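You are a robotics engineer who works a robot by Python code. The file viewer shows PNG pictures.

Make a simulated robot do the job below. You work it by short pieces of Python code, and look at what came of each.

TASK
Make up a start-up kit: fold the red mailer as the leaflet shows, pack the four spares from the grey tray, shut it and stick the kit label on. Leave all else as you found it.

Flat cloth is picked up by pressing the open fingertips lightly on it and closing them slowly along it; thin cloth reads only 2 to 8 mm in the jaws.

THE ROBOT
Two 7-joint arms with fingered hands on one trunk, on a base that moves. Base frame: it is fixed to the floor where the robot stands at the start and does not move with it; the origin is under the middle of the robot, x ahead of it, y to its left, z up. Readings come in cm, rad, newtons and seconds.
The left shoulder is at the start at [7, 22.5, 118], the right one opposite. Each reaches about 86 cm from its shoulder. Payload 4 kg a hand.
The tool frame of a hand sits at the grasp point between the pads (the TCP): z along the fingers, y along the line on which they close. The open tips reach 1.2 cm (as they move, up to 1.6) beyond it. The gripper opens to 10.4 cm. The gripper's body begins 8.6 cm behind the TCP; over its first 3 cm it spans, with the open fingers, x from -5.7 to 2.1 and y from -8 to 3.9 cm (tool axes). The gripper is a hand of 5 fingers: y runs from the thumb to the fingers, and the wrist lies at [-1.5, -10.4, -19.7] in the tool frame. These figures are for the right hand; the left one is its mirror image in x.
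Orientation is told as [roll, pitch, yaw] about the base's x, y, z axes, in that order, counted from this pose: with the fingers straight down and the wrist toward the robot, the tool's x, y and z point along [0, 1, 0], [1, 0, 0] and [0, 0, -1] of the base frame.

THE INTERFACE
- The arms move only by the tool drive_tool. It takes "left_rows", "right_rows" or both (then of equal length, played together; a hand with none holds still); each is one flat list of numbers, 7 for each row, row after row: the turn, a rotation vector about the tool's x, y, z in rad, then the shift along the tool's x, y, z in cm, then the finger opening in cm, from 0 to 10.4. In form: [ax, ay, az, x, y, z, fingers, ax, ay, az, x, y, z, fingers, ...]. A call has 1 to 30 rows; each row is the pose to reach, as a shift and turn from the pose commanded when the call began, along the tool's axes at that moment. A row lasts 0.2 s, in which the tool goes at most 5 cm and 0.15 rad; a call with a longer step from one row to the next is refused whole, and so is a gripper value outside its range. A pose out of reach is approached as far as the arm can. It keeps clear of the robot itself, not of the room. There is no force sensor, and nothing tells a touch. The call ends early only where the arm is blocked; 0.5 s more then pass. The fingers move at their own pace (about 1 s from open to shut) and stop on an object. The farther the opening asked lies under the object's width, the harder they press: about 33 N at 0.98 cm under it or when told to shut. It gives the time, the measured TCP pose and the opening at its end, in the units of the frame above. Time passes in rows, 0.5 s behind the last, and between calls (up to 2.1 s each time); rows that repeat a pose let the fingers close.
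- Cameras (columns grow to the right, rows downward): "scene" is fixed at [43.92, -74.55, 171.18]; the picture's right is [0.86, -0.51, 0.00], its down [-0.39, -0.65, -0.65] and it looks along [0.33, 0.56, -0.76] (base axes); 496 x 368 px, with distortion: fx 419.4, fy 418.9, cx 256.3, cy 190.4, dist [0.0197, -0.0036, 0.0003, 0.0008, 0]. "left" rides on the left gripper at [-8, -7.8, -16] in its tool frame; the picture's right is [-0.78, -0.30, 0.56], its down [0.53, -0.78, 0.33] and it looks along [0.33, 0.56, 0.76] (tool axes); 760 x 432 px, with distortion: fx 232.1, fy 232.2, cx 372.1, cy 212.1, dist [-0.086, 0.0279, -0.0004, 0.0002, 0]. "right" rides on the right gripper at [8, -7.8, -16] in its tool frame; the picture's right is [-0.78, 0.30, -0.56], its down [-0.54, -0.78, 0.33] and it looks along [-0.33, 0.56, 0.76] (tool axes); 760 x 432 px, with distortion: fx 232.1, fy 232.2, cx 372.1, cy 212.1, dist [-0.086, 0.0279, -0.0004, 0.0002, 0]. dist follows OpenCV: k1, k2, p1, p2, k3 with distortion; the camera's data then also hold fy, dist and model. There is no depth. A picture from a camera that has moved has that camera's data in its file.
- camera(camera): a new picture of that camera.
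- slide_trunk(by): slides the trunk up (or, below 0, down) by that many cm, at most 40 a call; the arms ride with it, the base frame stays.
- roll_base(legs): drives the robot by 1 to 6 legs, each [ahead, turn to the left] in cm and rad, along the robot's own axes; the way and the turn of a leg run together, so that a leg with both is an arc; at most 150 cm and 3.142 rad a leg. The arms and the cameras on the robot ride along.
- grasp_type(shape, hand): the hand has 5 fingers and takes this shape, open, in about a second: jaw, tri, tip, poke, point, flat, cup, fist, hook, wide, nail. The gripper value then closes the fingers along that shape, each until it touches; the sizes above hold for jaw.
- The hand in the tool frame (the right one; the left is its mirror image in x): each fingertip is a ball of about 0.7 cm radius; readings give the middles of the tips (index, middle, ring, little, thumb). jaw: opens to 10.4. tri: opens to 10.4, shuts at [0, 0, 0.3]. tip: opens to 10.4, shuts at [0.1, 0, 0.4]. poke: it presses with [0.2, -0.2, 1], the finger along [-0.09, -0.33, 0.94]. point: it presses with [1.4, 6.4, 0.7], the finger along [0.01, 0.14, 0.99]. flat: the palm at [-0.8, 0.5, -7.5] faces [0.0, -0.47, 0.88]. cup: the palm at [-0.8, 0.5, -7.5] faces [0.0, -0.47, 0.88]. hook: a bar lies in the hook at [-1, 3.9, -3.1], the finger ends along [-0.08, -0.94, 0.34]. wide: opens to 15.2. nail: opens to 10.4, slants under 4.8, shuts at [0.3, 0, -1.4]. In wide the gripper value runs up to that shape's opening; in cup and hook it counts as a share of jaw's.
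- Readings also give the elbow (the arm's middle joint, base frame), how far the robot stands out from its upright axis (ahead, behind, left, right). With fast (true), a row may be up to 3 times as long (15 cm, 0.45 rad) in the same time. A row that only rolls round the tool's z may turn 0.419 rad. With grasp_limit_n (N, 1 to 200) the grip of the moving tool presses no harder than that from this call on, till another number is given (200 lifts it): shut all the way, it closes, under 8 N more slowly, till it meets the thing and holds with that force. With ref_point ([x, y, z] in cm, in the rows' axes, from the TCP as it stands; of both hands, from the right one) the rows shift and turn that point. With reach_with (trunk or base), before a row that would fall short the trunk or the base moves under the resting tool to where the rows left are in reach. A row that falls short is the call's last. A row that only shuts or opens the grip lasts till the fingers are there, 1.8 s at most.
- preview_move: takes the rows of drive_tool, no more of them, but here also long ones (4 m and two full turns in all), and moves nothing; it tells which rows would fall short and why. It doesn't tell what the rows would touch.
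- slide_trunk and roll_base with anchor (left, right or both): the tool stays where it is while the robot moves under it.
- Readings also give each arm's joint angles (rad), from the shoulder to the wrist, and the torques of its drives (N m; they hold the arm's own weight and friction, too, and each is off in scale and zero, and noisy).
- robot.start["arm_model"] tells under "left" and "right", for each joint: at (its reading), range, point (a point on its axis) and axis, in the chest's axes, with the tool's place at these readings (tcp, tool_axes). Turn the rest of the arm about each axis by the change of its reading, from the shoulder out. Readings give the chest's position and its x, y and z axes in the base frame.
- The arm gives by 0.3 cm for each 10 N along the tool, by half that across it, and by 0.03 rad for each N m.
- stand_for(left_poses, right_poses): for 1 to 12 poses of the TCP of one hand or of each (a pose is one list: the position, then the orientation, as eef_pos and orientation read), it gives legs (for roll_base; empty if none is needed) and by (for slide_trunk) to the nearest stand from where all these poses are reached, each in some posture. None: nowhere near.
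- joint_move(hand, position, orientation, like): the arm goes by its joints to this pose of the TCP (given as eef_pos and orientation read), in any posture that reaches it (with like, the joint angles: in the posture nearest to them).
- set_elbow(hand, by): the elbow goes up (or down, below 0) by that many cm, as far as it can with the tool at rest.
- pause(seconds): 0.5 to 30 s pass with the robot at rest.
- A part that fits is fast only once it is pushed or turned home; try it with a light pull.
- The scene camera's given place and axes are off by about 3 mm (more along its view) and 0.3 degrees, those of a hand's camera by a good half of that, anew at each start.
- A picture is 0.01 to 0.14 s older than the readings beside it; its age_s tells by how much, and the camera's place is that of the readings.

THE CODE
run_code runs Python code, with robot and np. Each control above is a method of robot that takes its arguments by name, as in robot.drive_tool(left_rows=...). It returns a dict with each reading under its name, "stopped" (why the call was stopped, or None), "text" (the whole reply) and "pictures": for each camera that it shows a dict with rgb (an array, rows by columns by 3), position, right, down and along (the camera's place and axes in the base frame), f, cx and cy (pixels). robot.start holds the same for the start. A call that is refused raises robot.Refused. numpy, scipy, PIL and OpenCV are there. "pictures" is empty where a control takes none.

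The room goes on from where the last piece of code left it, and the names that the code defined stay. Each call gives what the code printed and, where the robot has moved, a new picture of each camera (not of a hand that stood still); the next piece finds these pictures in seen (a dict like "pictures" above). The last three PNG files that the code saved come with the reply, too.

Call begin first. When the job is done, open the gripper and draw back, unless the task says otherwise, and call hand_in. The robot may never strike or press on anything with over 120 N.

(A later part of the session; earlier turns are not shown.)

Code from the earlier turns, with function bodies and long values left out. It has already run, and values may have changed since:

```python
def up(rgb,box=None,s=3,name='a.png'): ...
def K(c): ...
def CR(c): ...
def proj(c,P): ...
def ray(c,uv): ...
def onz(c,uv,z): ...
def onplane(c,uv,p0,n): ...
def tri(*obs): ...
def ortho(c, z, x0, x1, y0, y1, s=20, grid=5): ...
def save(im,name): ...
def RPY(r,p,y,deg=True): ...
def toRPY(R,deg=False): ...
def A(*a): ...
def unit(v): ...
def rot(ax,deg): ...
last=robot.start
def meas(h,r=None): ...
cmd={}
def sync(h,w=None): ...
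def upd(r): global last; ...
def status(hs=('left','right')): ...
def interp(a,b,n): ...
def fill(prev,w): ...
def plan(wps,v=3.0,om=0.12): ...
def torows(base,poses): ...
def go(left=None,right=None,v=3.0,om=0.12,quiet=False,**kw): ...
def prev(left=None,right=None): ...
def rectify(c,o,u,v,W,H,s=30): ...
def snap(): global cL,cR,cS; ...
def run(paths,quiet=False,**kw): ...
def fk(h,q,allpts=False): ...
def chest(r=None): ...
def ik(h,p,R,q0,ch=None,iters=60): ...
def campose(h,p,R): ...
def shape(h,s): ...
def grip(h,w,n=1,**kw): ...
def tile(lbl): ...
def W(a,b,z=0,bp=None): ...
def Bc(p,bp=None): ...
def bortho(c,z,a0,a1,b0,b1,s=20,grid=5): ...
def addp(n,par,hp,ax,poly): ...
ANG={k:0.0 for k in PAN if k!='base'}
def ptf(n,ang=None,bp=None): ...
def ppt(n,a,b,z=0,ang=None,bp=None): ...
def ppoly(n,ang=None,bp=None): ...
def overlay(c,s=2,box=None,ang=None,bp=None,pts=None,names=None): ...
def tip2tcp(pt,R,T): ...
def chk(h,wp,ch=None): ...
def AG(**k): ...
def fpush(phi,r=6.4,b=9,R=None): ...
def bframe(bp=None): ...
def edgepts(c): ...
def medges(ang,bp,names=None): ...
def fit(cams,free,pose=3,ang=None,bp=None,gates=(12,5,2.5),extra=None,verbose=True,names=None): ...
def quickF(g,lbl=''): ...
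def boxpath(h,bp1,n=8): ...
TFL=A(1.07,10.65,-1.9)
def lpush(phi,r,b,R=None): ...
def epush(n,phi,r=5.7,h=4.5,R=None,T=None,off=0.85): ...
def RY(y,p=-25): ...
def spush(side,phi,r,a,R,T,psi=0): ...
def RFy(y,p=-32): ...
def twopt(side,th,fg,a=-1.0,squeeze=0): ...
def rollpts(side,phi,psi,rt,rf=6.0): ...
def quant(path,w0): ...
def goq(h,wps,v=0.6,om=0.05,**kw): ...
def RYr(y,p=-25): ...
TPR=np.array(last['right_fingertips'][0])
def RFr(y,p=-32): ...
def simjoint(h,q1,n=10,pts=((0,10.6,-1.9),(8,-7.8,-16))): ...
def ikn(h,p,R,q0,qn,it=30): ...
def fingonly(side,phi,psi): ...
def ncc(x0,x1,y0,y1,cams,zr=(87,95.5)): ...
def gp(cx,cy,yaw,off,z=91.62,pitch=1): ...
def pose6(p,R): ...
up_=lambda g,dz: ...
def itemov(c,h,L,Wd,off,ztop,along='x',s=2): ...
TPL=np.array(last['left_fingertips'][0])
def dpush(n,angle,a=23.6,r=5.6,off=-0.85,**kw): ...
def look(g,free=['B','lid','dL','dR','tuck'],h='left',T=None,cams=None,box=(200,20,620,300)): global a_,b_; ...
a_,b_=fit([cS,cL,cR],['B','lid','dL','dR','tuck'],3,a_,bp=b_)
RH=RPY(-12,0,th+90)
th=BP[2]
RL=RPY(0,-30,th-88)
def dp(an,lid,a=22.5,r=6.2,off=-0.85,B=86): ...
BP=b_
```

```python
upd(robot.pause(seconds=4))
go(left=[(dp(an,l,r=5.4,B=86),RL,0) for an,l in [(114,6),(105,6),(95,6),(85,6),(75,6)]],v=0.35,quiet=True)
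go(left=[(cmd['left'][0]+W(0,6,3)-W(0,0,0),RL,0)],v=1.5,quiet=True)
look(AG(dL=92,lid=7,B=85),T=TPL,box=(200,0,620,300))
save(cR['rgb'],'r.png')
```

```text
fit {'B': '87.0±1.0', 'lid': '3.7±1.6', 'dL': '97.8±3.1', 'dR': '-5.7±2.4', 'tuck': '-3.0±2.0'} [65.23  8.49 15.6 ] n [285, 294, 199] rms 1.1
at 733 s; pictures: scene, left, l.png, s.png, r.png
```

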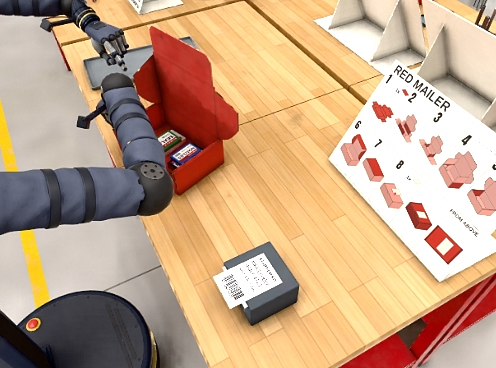

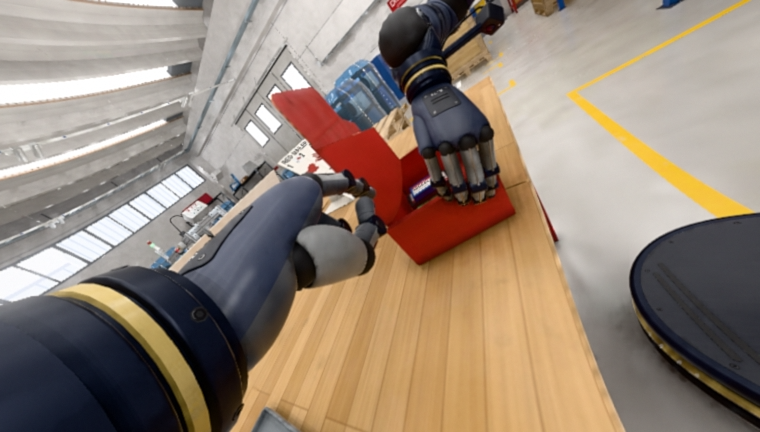

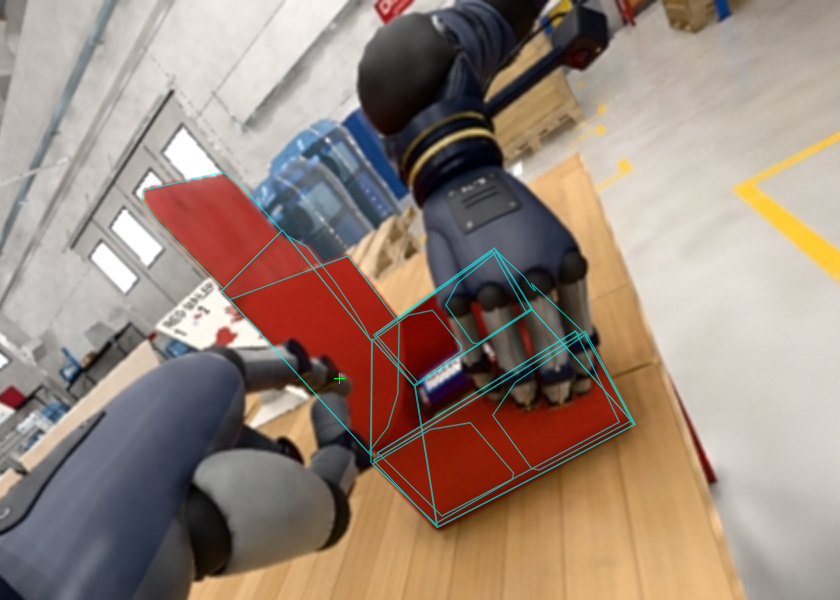

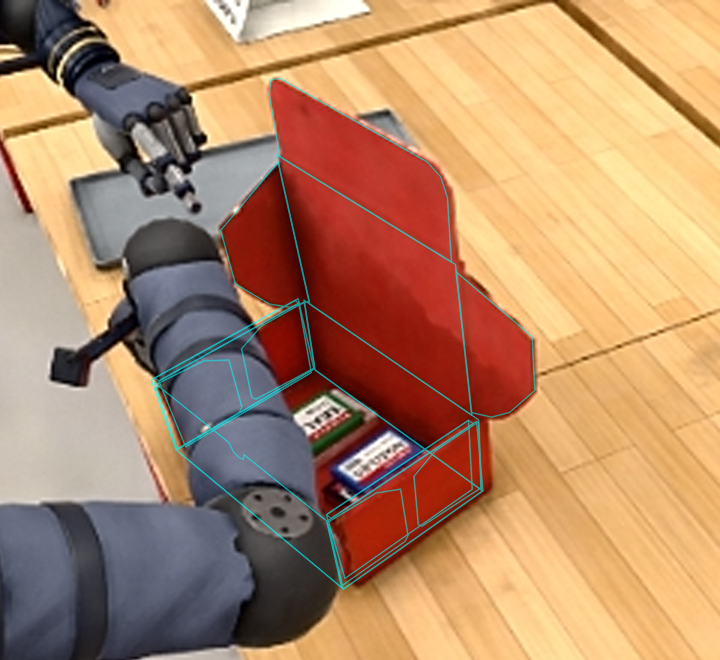

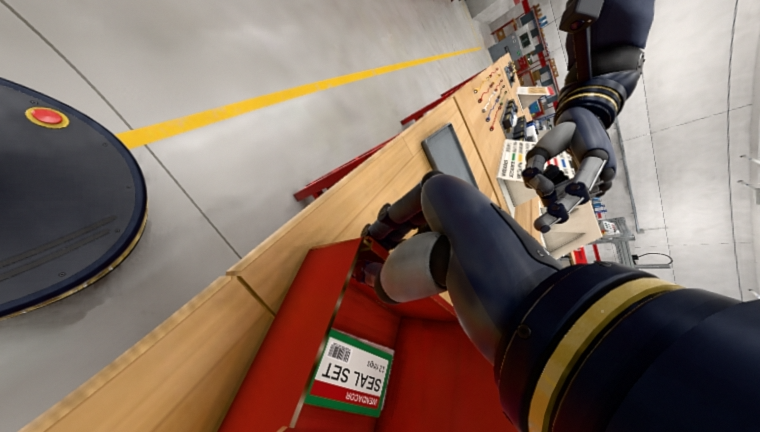

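```python
ANG.update(B=86,lid=5,dL=95,dR=0,tuck=0); BP=[65.25,8.5,16.2]
go(left=[(A(60,42,112),RPY(0,-25,-55),0)],v=2.5,quiet=True)
go(right=[(cmd['right'][0]+A(0,0,0.7),RH,0)],v=0.4,quiet=True)
w=[(p,R,0) for p,R in boxpath('right',[67.5,3.5,-27],8)]
chk('right',w[3::4])
r=prev(right=w)
if 'every row' in r['text']:
    go(right=w,v=0.8,om=0.04)
    BP=[67.5,3.5,-22]
    snap()
    save(overlay(cS,3,(60,0,330,260),ANG,BP),'s.png')
```

```text
right [ 1.15  0.06 -1.48  1.5   0.99 -0.94 -0.09] 0.0 0.0 elb [ 51.8 -22.2 116.1] wr [ 58.3   8.2 116.1]
right [ 1.15  0.03 -1.45  1.39  0.78 -1.02  0.26] 0.0 0.0 elb [ 51.8 -21.2 116. ] wr [ 60.8   8.5 116.1]
every row is in reach
right fingertips at the last pose, as now bent (base frame): [[67.5, 17.4, 95.7], [69.2, 16.8, 96.2], [70.4, 16.1, 96.8], [71.6, 15.4, 98.4], [67.3, 15.5, 96.0]]
right p [67.73 16.6  96.26] rpy [-12.1  -0.1  63.9] w 0.02 err [-0.07 -0.07 -0.24] [ 0.  -0.1  0.5] q [ 1.13  0.03 -1.42  1.4   0.76 -1.03  0.23] elb [51.42, -21.24, 115.63]
t 740.3 chest [14.51, 0.07, 129.36] base [14.51, 0.02, -0.003]
at 740 s; pictures: scene, right, left, s.png
```

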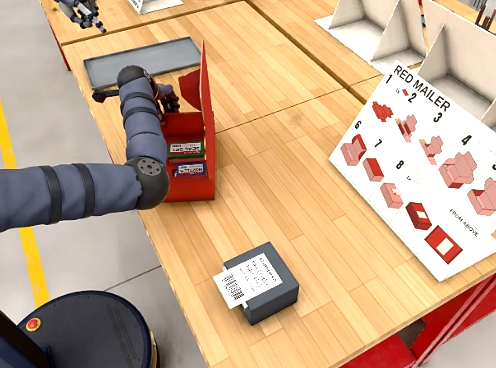

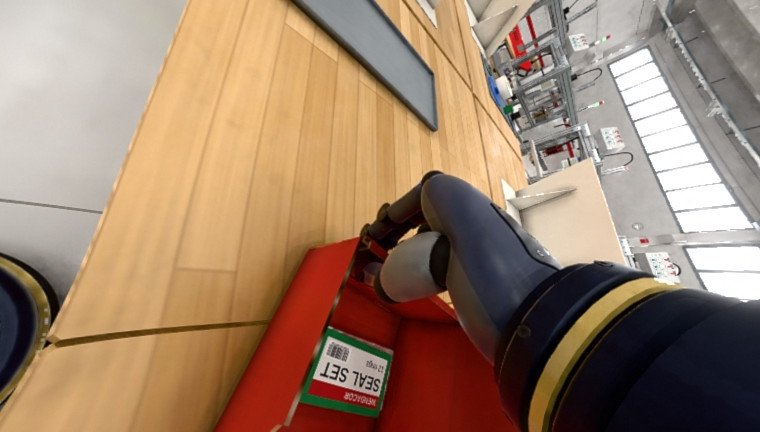

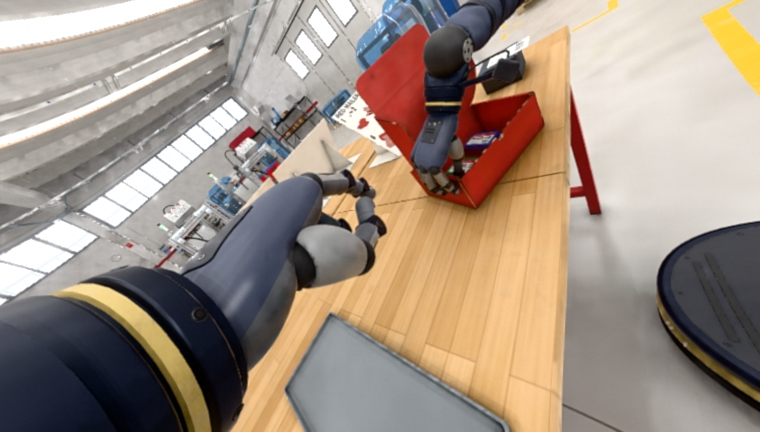

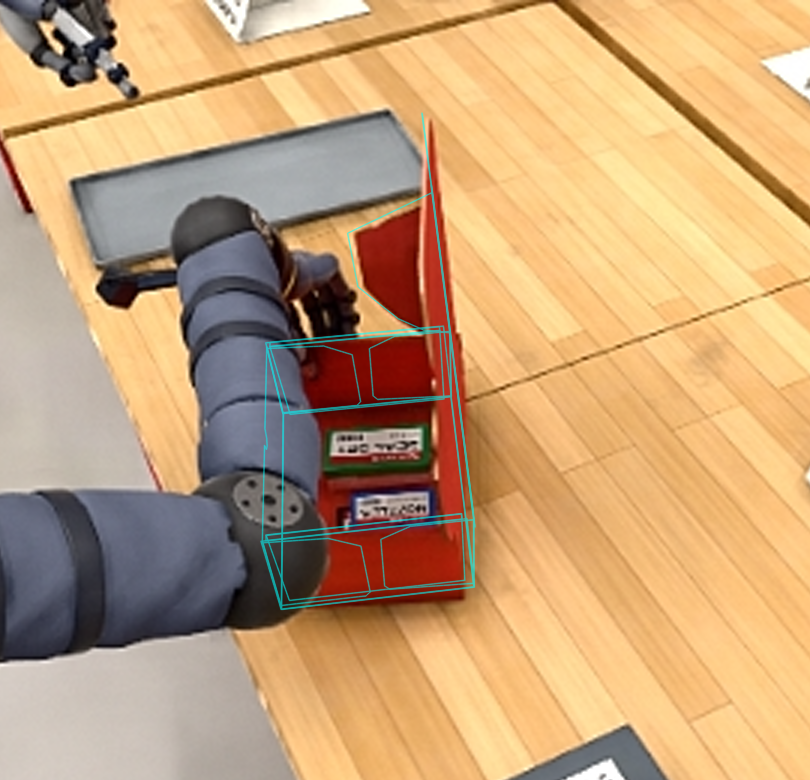

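```python
BP=[67.5,3.5,-27]
Rr=cmd['right'][1]; p=cmd['right'][0]
grip('right',5,2)
go(right=[(p+Rr@A(0,0,-8),Rr,5)],v=1.5,quiet=True)
go(right=[(W(-5,4,18),RPY(-5,0,-27+70),5)],v=2,quiet=True)
snap()
a_,b_=fit([cS,cL,cR],['F','B','lid','dL','dR','tuck','SL'],3,ANG,bp=BP)
save(overlay(cS,3,(60,0,330,260),a_,b_),'s.png')
up(cR['rgb'],(150,100,550,432),2.5,'r.png')
```

```text
fit {'F': '87.2±0.5', 'B': '90.5±2.1', 'lid': '-0.9±3.4', 'dL': '94.9±4.5', 'dR': '2.0±3.6', 'tuck': '2.6±3.5', 'SL': '89.7±0.6'} [ 67.22   3.41 -27.26] n [254, 375, 546] rms 0.88
at 745 s; pictures: scene, right, s.png, r.png
```

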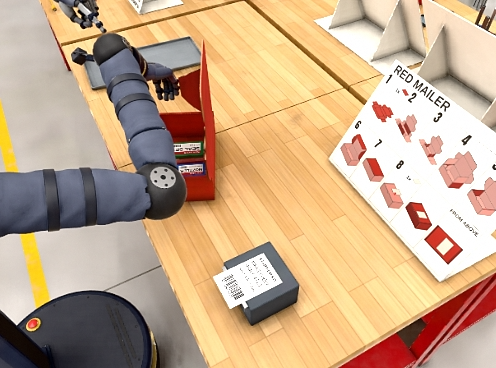

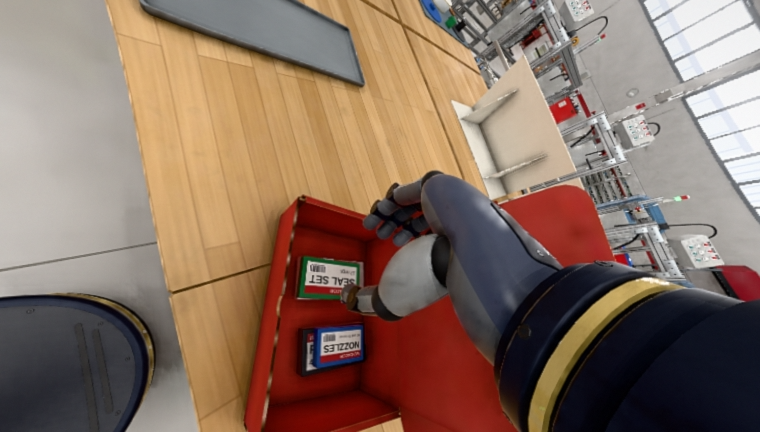

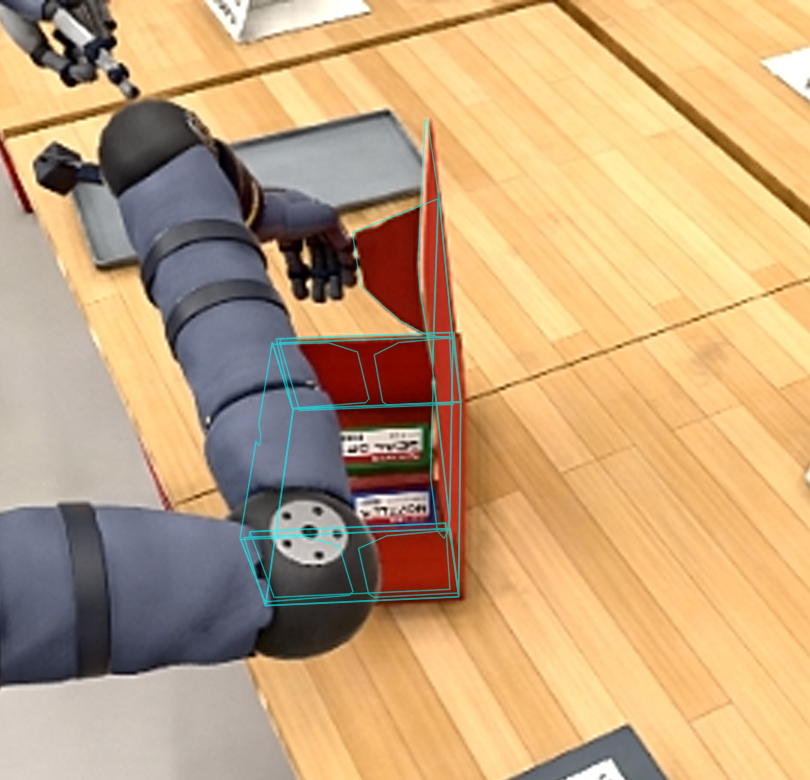

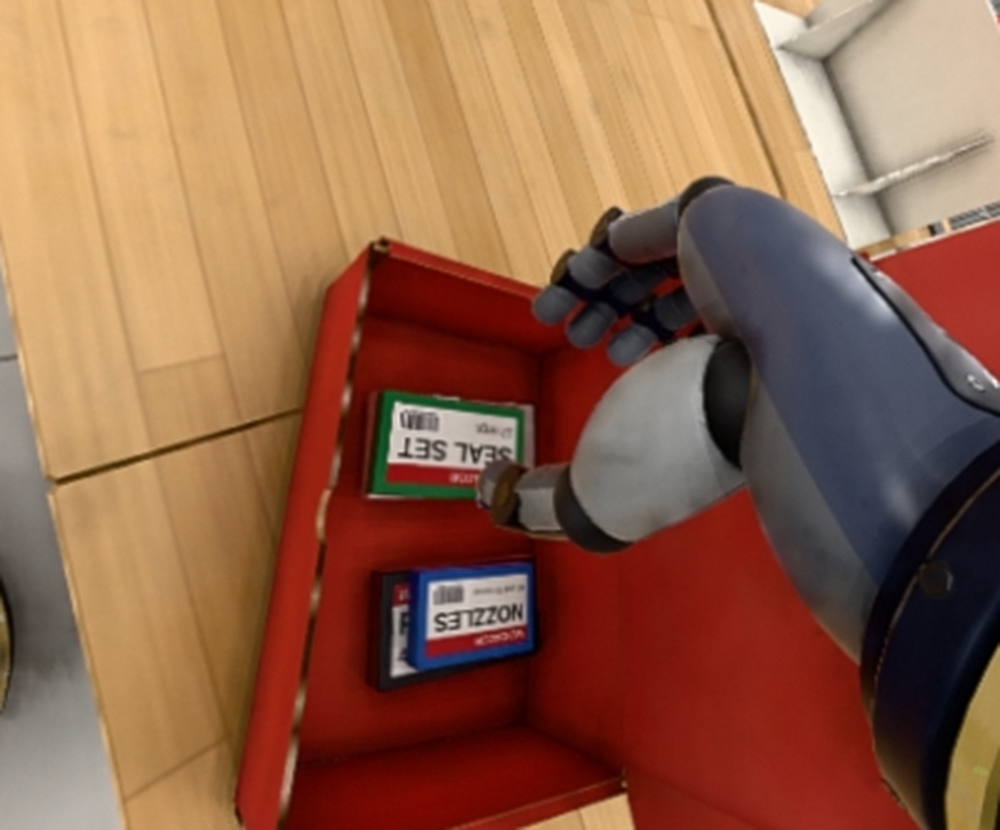

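```python
BP=b_; th=BP[2]; ANG.update(F=88,B=88,lid=2,dL=95,dR=0,tuck=0)
RR=RPY(0,-30,th+88)
go(right=[(A(54,-2,112),RPY(0,-5,45),5),(A(52,-24,110),RPY(0,-20,50),5)],v=3,quiet=True)
shape('right','point'); print(last['right_fingertips'],TPR)
shape('left','jaw'); cmd['left'][2]=10.4
LH=RPY(12,0,th-90)
wr=[(tip2tcp(W(11,-24,15),RR,TPR),RR,0)]
wl=[(A(56,20,112),RPY(6,-5,-85),5),(W(-5.5,-11.9,15),LH,5)]
chk('right',wr); chk('left',wl+[(W(-5.5,-11.9,6),LH,5)])
r1=prev(right=wr); r2=prev(left=wl+[(W(-5.5,-11.9,6),LH,5)])
if 'every row' in r1['text'] and 'every row' in r2['text']:
    go(right=wr,v=2.5); go(left=wl,v=3)
    snap()
    a_,b_=fit([cS,cL,cR],['F','B','lid','dL','dR','tuck','SR'],3,ANG,bp=BP)
    save(overlay(cS,3,(60,0,330,300),a_,b_),'s.png'); save(overlay(cR,1.5,None,a_,b_),'r.png')
```

```text
NOTE ['right hand out of reach, approached as far as the arm can: row 9 (row 9: joint 4 at its end (1 is at the shoulder); short by 1.7 cm and 0.017 rad)']
STOPPED None chunk from 0 of 14
right p [ 53.27  -8.56 111.12] rpy [ 0.3 -9.5 46.6] w 4.91 err [ 1.27 15.44  1.12] [-7.7  7.3 -3.3] q [ 1.    0.96 -0.97  2.51  1.01 -1.22  0.63] elb [39.31, -48.78, 119.48]
t 747.5 chest [14.57, 0.09, 129.38] base [14.51, 0.02, -0.003]
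Traceback (most recent call last):
  File "code104", line 3, in <module>
    go(right=[(A(54,-2,112),RPY(0,-5,45),5),(A(52,-24,110),RPY(0,-20,50),5)],v=3,quiet=True)
    ~~^^^^^^^^^^^^^^^^^^^^^^^^^^^^^^^^^^^^^^^^^^^^^^^^^^^^^^^^^^^^^^^^^^^^^^^^^^^^^^^^^^^^^^
  File "code4", line 66, in go
    return run(plan(wps,v,om),quiet,**kw)
  File "code8", line 15, in run
    raise RuntimeError('stopped')
RuntimeError: stopped
at 748 s; pictures: scene, right
```

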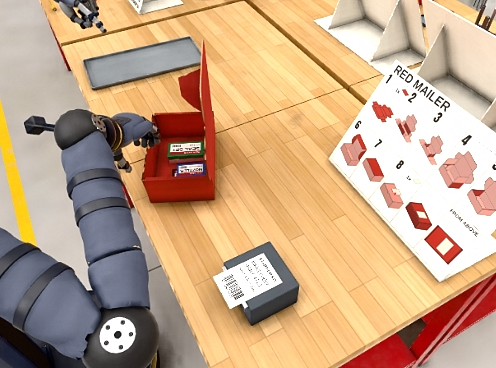

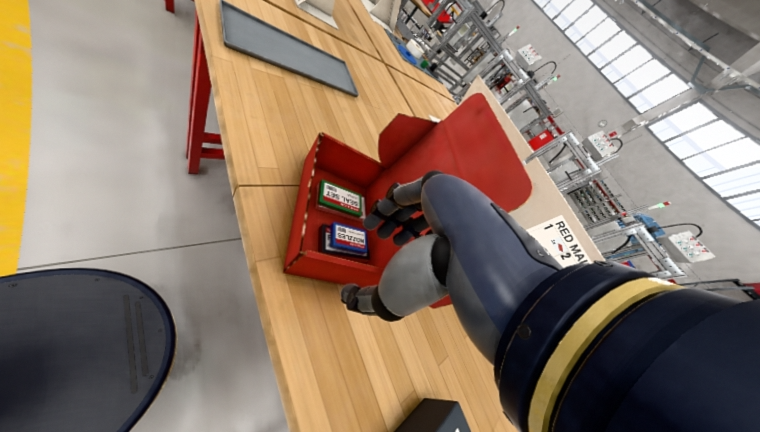

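```python
w=[(A(55,-14,107),RPY(0,-12,62),5),(A(58,-27,104),RPY(0,-25,70),5)]
r=prev(right=w)
assert 'every row' in r['text']
go(right=w,v=3,quiet=True)
shape('right','point'); print(last['right_fingertips'],TPR)
shape('left','jaw'); cmd['left'][2]=10.4
LH=RPY(12,0,th-90)
wr=[(tip2tcp(W(11,-24,15),RR,TPR),RR,0)]
wl=[(A(56,20,112),RPY(6,-5,-85),5),(W(-5.5,-11.9,15),LH,5)]
chk('right',wr); chk('left',wl+[(W(-5.5,-11.9,6),LH,5)])
r1=prev(right=wr); r2=prev(left=wl+[(W(-5.5,-11.9,6),LH,5)])
if 'every row' in r1['text'] and 'every row' in r2['text']:
    go(right=wr,v=2.5); go(left=wl,v=3)
    snap()
    a_,b_=fit([cS,cL,cR],['F','B','lid','dL','dR','tuck','SR'],3,ANG,bp=BP)
    save(overlay(cS,3,(60,0,330,300),a_,b_),'s.png'); save(overlay(cR,1.5,None,a_,b_),'r.png')
```

```text
every row is in reach
right fingertips at the last pose, as now bent (base frame): [[58.7, -24.0, 105.0], [60.3, -24.6, 105.0], [61.9, -25.3, 105.3], [63.0, -26.1, 106.6], [57.3, -29.8, 102.3]]
[[1.36, 6.49, -0.01], [-0.94, -0.82, -5.18], [-2.49, -1.01, -5.8], [-3.73, -1.12, -6.08], [1.75, 3.33, -2.67]] [ 1.44  6.23 -0.04]
right [ 0.55  1.32 -0.85  1.72  2.54 -0.69 -1.47] 0.0 0.0 elb [ 27.9 -54.  121.7] wr [ 56.7 -45.6 113.7]
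left [ 0.87  1.18 -0.7   2.14  1.84 -1.23 -0.69] 0.0 0.0 elb [ 33.   52.6 121.6] wr [ 54.4  32.  130.8]
left [ 1.04  0.38 -1.09  1.86  1.47 -1.33 -0.82] 0.0 0.0 elb [ 49.1  33.3 114.3] wr [ 59.3   5.8 124.6]
left [ 0.9   0.4  -1.17  1.78  1.36 -1.21 -0.96] 0.0 0.0 elb [ 46.4  33.7 110.5] wr [ 59.3   5.8 115.6]
every row is in reach
right fingertips at the last pose, as now bent (base frame): [[66.3, -23.0, 105.1], [64.0, -32.0, 106.5], [65.1, -33.2, 106.9], [66.0, -34.0, 107.2], [64.0, -26.5, 105.8]]
every row is in reach
left fingertips at the last pose, as now bent (base frame): [[53.7, -9.5, 95.5], [55.2, -10.2, 95.8], [56.5, -11.0, 96.5], [57.6, -11.3, 98.7], [59.6, 0.8, 95.8]]
right p [ 65.  -28.6 101.9] rpy [  0.2 -30.   60.8] w 0.01 err [ 0.36 -0.25  0.05] [0.1 0.1 0.1] q [ 0.56  1.31 -0.86  1.7   2.55 -0.7  -1.48] elb [28.21, -53.75, 122.11]
t 753.6 chest [14.74, -0.07, 129.62] base [14.51, 0.02, -0.003]
left p [ 56.79  -4.58 104.99] rpy [  11.7    0.  -117.1] w 4.99 err [-0.09  0.07 -0.01] [0.1 0.2 0.2] q [ 1.11  0.42 -1.17  1.86  1.52 -1.26 -0.81] elb [49.62, 34.37, 116.19]
t 758.2 chest [14.54, -0.04, 129.35] base [14.51, 0.02, -0.003]
fit {'F': '85.4±0.5', 'B': '91.3±0.9', 'lid': '0.3±1.3', 'dL': '90.6±3.5', 'dR': '-1.0±0.8', 'tuck': '0.1±1.6', 'SR': '90.5±0.6'} [ 67.41   2.96 -28.01] n [338, 280, 531] rms 0.81
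at 758 s; pictures: scene, right, left, s.png, r.png
```

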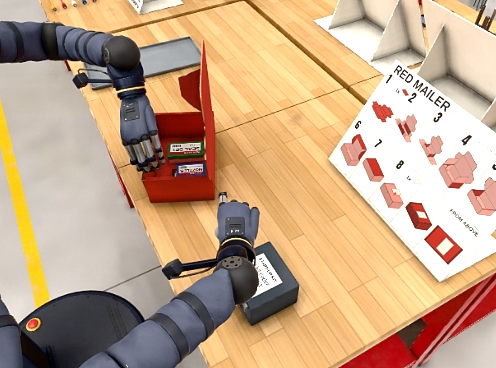

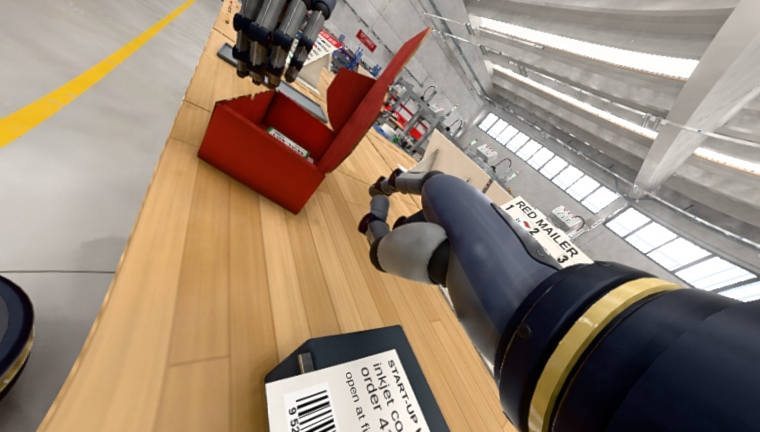

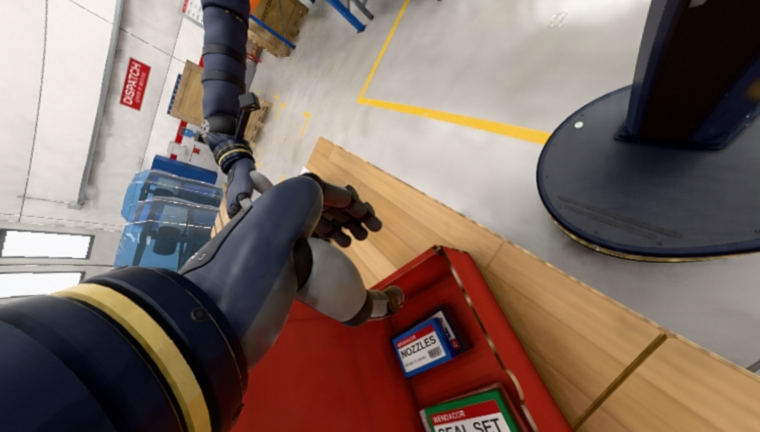

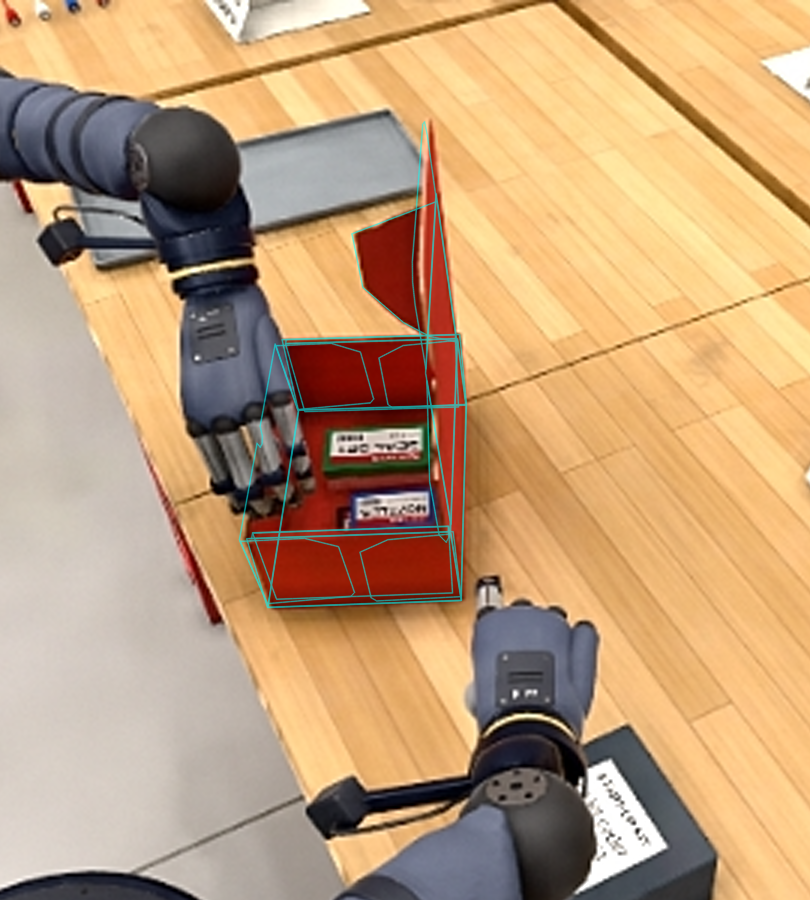

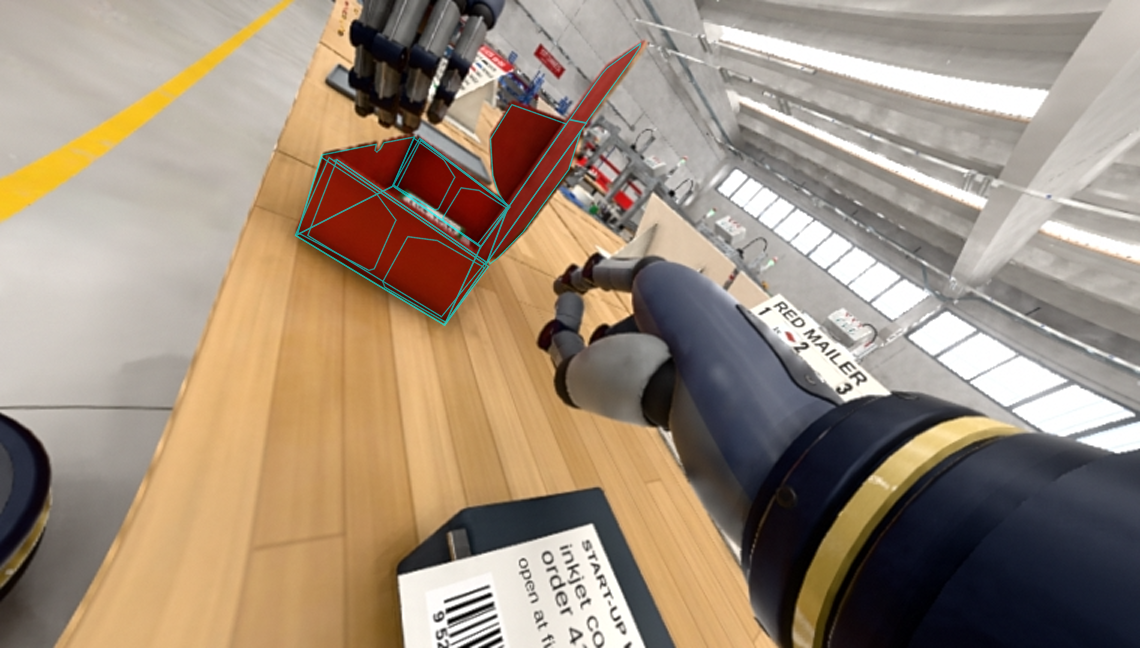

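```python
BP=[67.35,3.1,-27.8]; th=BP[2]; ANG.update(F=86,B=90,lid=1,dL=93)
LH=RPY(12,0,th-90); RR=RPY(0,-30,th+88); TPR=A(1.4,6.3,-0.03)
go(left=[(W(-5.4,-11.9,11),LH,5.0),(W(-5.4,-11.9,6.6),LH,5.0)],v=1.2,quiet=True)
grip('left',3.0,1,grasp_limit_n=22)
grip('left',0,3)
go(left=[(W(-5.4,-11.9,5.8),LH,0)],v=0.4)
print(last['left_fingertips'])
def dq(an,lid,a=22.5,r=6.2,off=-0.85,B=90): return tip2tcp(dpush('dR',an,a=a,r=r,off=off,lid=lid,B=B),RR,TPR)
go(right=[(dq(0,0,off=-2.0),RR,0)],v=1.2,quiet=True)
go(right=[(dq(an,l),RR,0) for an,l in [(0,1),(10,6),(20,11),(30,15),(45,14)]],v=0.5)
def look(g,free=['B','lid','dL','dR','tuck'],h='right',T=None,cams=None,box=(150,0,570,300),sb=(60,0,330,260)):
    global a_,b_
    snap()
    a_,b_=fit(cams or [cS,cL,cR],free,3,g,bp=BP)
    c=cL if h=='left' else cR
    save(overlay(c,2,box,a_,b_,pts=None if T is None else [meas(h)[0]+meas(h)[1]@A(*T)]),'l.png')
    save(overlay(cS,3,sb,a_,b_),'s.png')
look(AG(dR=45,lid=12),T=TPR)
```

```text
left p [56.86 -4.88 96.51] rpy [ 1.23e+01 -1.00e-01 -1.18e+02] w 0.52 err [-0.16  0.03  0.71] [-0.2 -0.2 -0.2] q [ 0.97  0.41 -1.25  1.77  1.42 -1.15 -0.96] elb [47.51, 34.01, 112.43]
t 763.8 chest [14.57, -0.01, 129.3] base [14.51, 0.02, -0.003]
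[[-0.38, 0.93, 0.42], [1.18, 0.99, 0.29], [2.77, 0.86, -0.06], [4.28, 0.88, -1.22], [0.05, -1.0, 0.16]]
right p [ 60.96 -18.02 100.44] rpy [ -0.  -30.   60.1] w 0.01 err [ 0.14 -0.12  0.07] [ 0.  -0.  -0.1] q [ 0.63  1.27 -1.05  2.01  2.24 -0.35 -1.17] elb [29.26, -53.29, 120.51]
t 769.8 chest [14.52, 0.14, 129.16] base [14.51, 0.02, -0.003]
fit {'B': '90.1±1.2', 'lid': '12.2±2.0', 'dL': '88.6±3.5', 'dR': '47.4±2.7', 'tuck': '-2.0±2.1'} [ 67.54   3.1  -27.9 ] n [280, 188, 341] rms 0.87
at 770 s; pictures: scene, right, left, l.png, s.png
```

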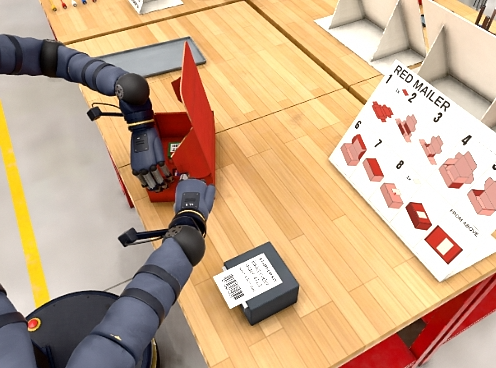

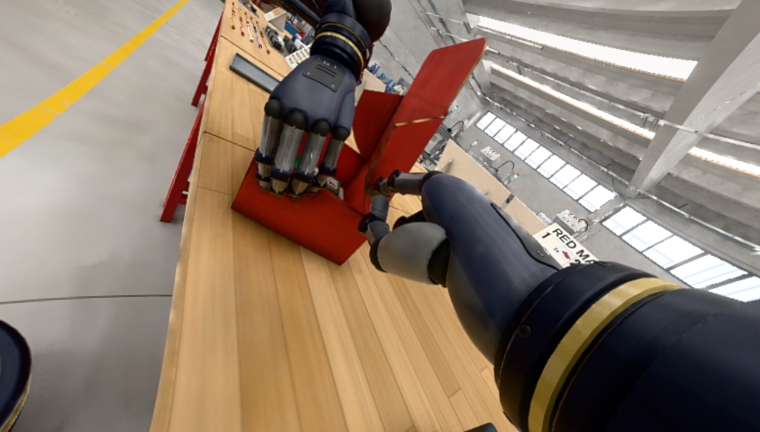

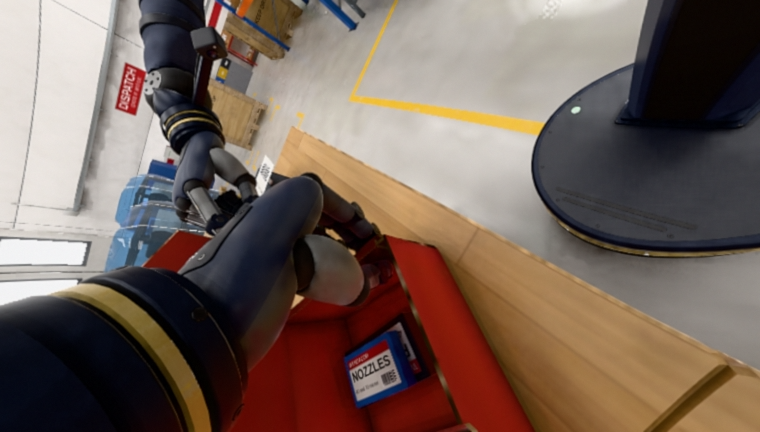

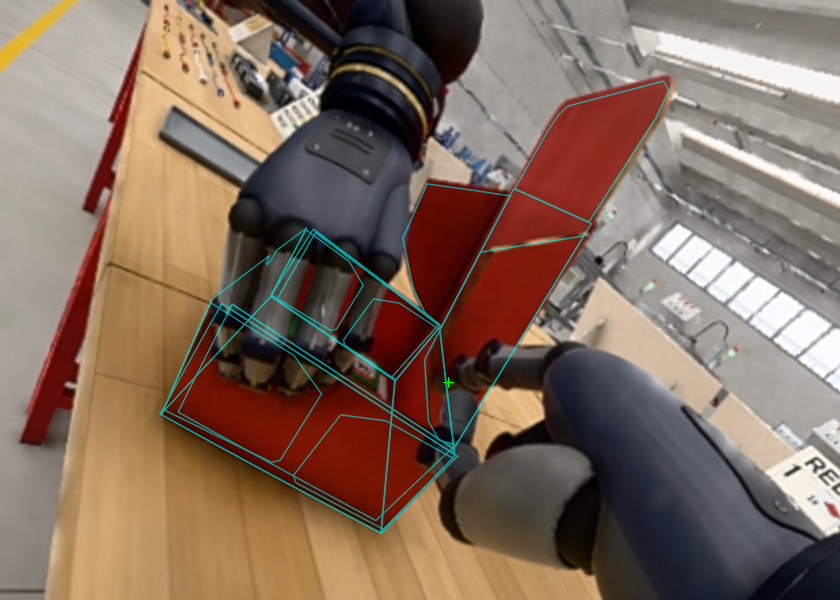

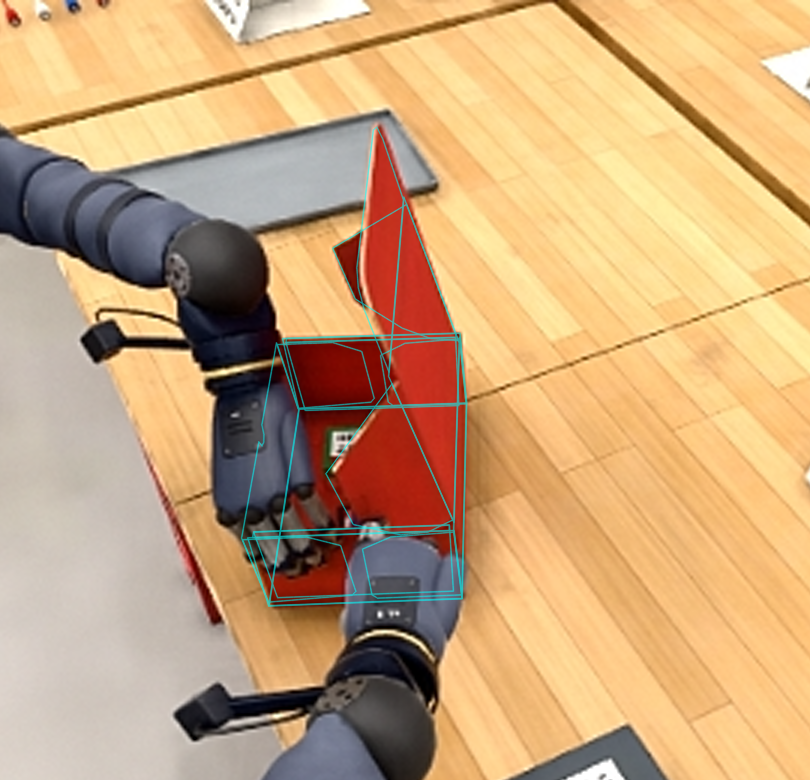

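```python
BP=[67.5,3.1,-27.9]
go(right=[(dq(an,l,r=r),RR,0) for an,l,r in [(55,11,6.2),(65,10,5.9),(75,9,5.6),(85,8,5.4),(95,7,5.4),(104,6,5.4)]],v=0.5)
look(AG(dR=103,lid=5),T=TPR)
print(last['right_fingertips'])
go(right=[(dq(an,l,r=5.4),RR,0) for an,l in [(95,6),(85,6),(75,6),(65,6),(55,5)]],v=0.35,quiet=True)
go(right=[(cmd['right'][0]+W(1,-5,2)-W(0,0,0),RR,0)],v=1.5,quiet=True)
look(AG(dR=80,lid=5),T=TPR)
```

```text
right p [ 62.81 -12.79 101.04] rpy [ -0.1 -30.   60.3] w 9.6 err [ 0.09 -0.14  0.17] [-0.  -0.1  0. ] q [ 0.9   1.15 -1.32  2.01  1.9  -0.25 -0.78] elb [34.07, -51.82, 120.0]
t 773.0 chest [14.45, -0.04, 129.23] base [14.51, 0.02, -0.003]
fit {'B': '90.1±0.9', 'lid': '4.6±1.5', 'dL': '88.0±3.0', 'dR': '105.3±5.6', 'tuck': '-3.3±2.1'} [ 67.5    3.03 -27.77] n [284, 133, 365] rms 0.86
[[1.36, 6.2, 0.06], [-0.98, -0.68, -5.63], [-2.54, -1.0, -6.3], [-3.72, -0.98, -6.67], [1.64, 3.14, -2.69]]
fit {'B': '92.6±0.7', 'lid': '-0.6±1.3', 'dL': '89.4±3.6', 'dR': '63.9±2.7', 'tuck': '-0.3±2.0'} [ 67.57   2.99 -28.26] n [271, 154, 406] rms 0.81
at 778 s; pictures: scene, right, l.png, s.png
```

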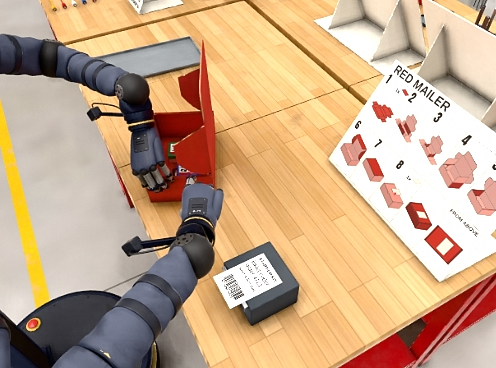

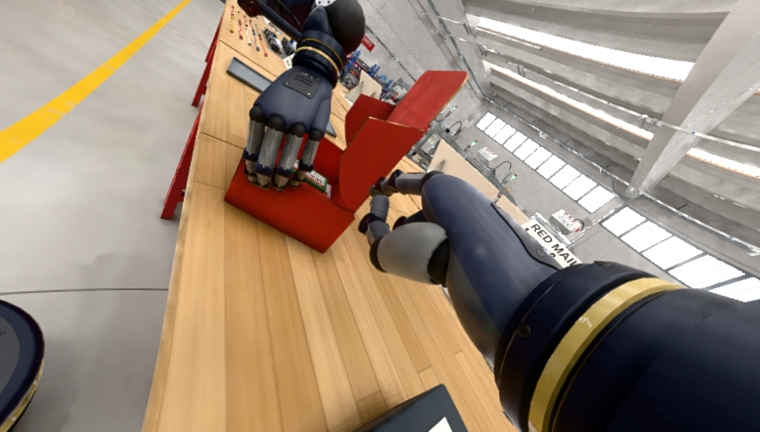

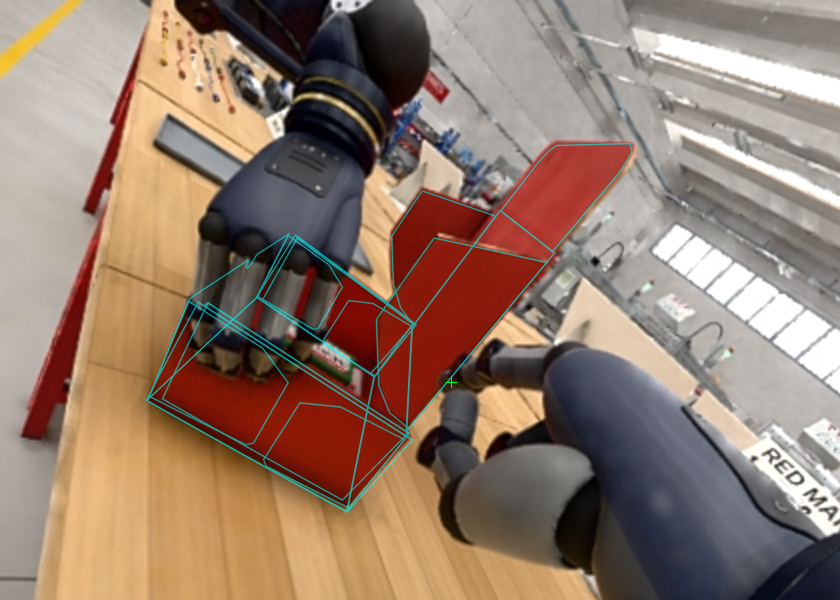

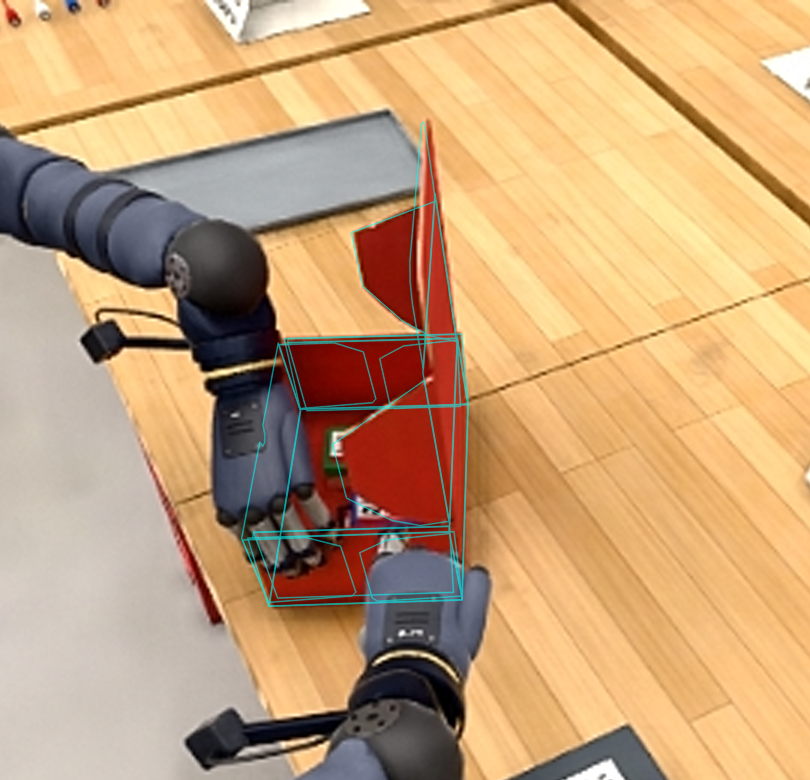

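```python
go(right=[(dq(62,2,r=5.4,off=-1.6),RR,0)],v=1.2,quiet=True)
go(right=[(dq(an,l,r=5.4),RR,0) for an,l in [(65,3),(75,4),(85,4),(95,4),(105,4),(115,3),(123,2),(130,1)]],v=0.5)
look(AG(dR=128,lid=2),T=TPR)
print(last['right_fingertips'])
upd(robot.pause(seconds=7))
go(right=[(dq(an,l,r=5.4),RR,0) for an,l in [(123,2),(115,2),(105,2),(95,2),(85,2),(75,2)]],v=0.3,quiet=True)
go(right=[(cmd['right'][0]+W(1,-5,2)-W(0,0,0),RR,0)],v=1.5,quiet=True)
look(AG(dR=95,lid=2),T=TPR)
```

```text
right p [ 65.12 -11.29 101.38] rpy [ -0.1 -30.   60.5] w 0.0 err [ 0.17 -0.11 -0.01] [-0.  -0.1  0.2] q [ 0.96  1.07 -1.34  1.94  1.85 -0.27 -0.71] elb [36.41, -50.36, 119.52]
t 783.3 chest [14.5, -0.04, 129.34] base [14.51, 0.02, -0.003]
fit {'B': '90.2±0.6', 'lid': '1.0±1.0', 'dL': '88.7±3.1', 'dR': '140.5±2.4', 'tuck': '-2.4±1.6'} [ 67.52   3.13 -27.7 ] n [257, 175, 431] rms 0.81
[[1.47, 6.3, 0.02], [-0.98, -0.68, -5.63], [-2.54, -1.0, -6.3], [-3.72, -0.98, -6.67], [1.64, 3.14, -2.69]]
fit {'B': '90.6±1.4', 'lid': '-0.7±2.4', 'dL': '90.9±3.3', 'dR': '107.0±5.7', 'tuck': '0.2±2.3'} [ 67.48   3.15 -27.5 ] n [290, 176, 342] rms 0.72
at 797 s; pictures: scene, right, l.png, s.png
```

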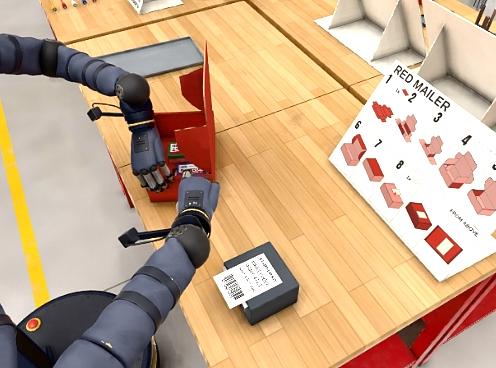

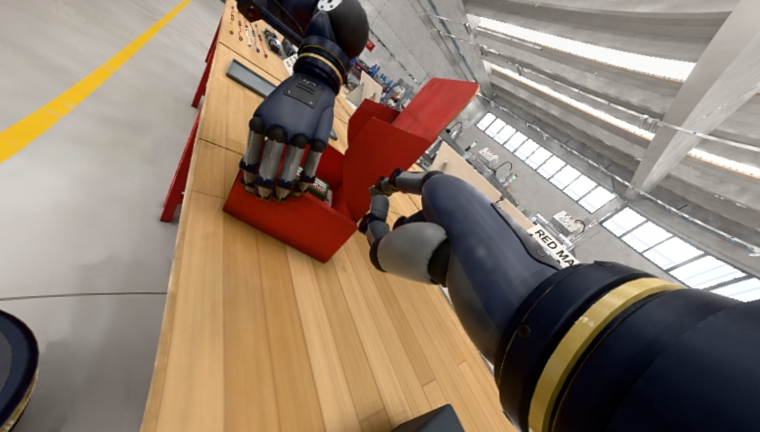

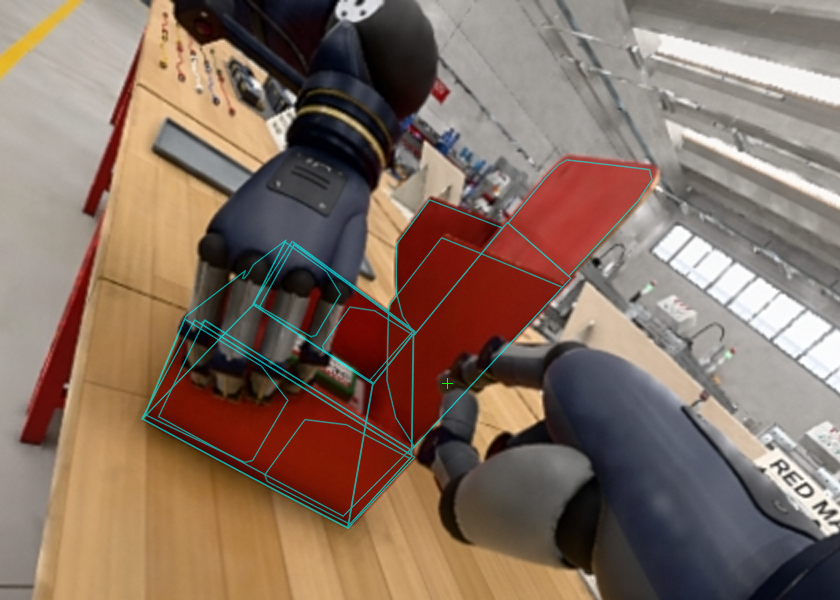

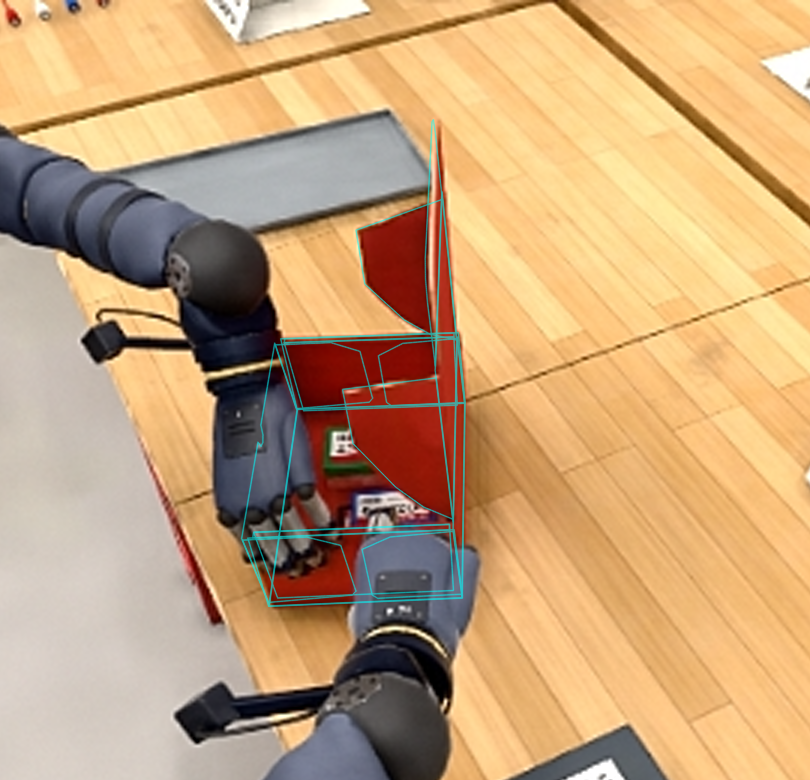

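```python
BP=[67.5,3.1,-27.6]; th=BP[2]; ANG.update(F=86,B=90,lid=0,dL=90,dR=105,tuck=0)
go(right=[(cmd['right'][0]+W(3,-5,6)-W(0,0,0),RR,0)],v=2,quiet=True)
p=cmd['left'][0]
go(left=[(p+A(0,0,0.7),LH,0)],v=0.4,quiet=True)
grip('left',5,2)
go(left=[(p+LH@A(0,0,-8),LH,5)],v=1.5,quiet=True)
RA=RPY(0,-45,th); RP=RPY(0,-12,th+88)
def tq(an,lid,b=-0.5,r=6.0,off=-0.85,R=None,T=None,**kw): return tip2tcp(ppt('tuck',31.7+r,b,off,ang=AG(tuck=an,lid=lid,**kw)),RP if R is None else R,TPR if T is None else T)
cp,cr=chest()
for dz in [0,10]:
    ch=(cp+A(0,0,dz),cr); print(dz)
    chk('left',[(W(-8,0,18),RPY(0,-10,-75)),(tip2tcp(W(0,0.5,21.7),RA,TFL),RA),(tip2tcp(W(5.3,0.5,21.7),RA,TFL),RA)],ch)
    chk('right',[(tq(0,0),RP),(tq(50,12),RP),(tq(100,10),RP)],ch)
snap(); save(cL['rgb'],'l.png')
```

```text
0
left [ 0.99  0.82 -0.98  2.04  1.49 -1.07 -0.27] 0.0 0.0 elb [ 42.   45.5 117.2] wr [ 58.3  20.4 125.6]
left [ 0.04  0.58 -0.66  2.28 -0.26 -0.62  0.72] 0.01 0.0 elb [ 24.2  39.5 101.1] wr [ 43.5  16.7 109.4]
left [ 0.2   0.49 -0.71  2.14 -0.21 -0.64  0.7 ] 0.01 0.0 elb [ 28.9  36.9 100.4] wr [ 48.2  14.2 109.4]
right [ 1.34  0.68 -1.04  1.65  1.54 -1.12 -0.17] 0.0 0.0 elb [ 47.9 -41.8 124.1] wr [ 67.5 -20.7 135.6]
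right [ 1.28  0.72 -1.1   1.98  1.36 -1.06  0.14] 0.0 0.0 elb [ 46.7 -42.9 122.8] wr [ 59.6 -16.5 132.9]
right [ 1.19  0.74 -1.14  2.    1.27 -0.98  0.14] 0.0 0.0 elb [ 45.7 -43.3 120.5] wr [ 59.1 -16.3 128.1]
10
left [ 0.81  0.8  -1.06  1.95  1.38 -0.9  -0.42] 0.0 0.0 elb [ 39.6  45.2 123.4] wr [ 58.3  20.4 125.6]
left [-0.19  0.36 -0.49  2.01 -0.18 -0.26  0.4 ] 0.0 0.0 elb [ 17.4  33.4 108.3] wr [ 43.5  16.7 109.4]
left [-0.03  0.29 -0.54  1.88 -0.16 -0.29  0.4 ] 0.01 0.0 elb [ 22.3  31.2 107.4] wr [ 48.2  14.2 109.4]
right [ 1.17  0.71 -1.12  1.66  1.47 -0.94 -0.24] 0.0 0.0 elb [ 46.2 -42.5 130. ] wr [ 67.5 -20.7 135.6]
right [ 1.1   0.75 -1.2   1.96  1.2  -0.88  0.1 ] 0.0 0.0 elb [ 44.7 -43.4 128.5] wr [ 59.6 -16.5 132.9]
right [ 1.02  0.74 -1.24  1.93  1.11 -0.8   0.08] 0.0 0.0 elb [ 43.8 -43.2 126.4] wr [ 59.1 -16.3 128.1]
at 802 s; pictures: scene, right, left, l.png
```

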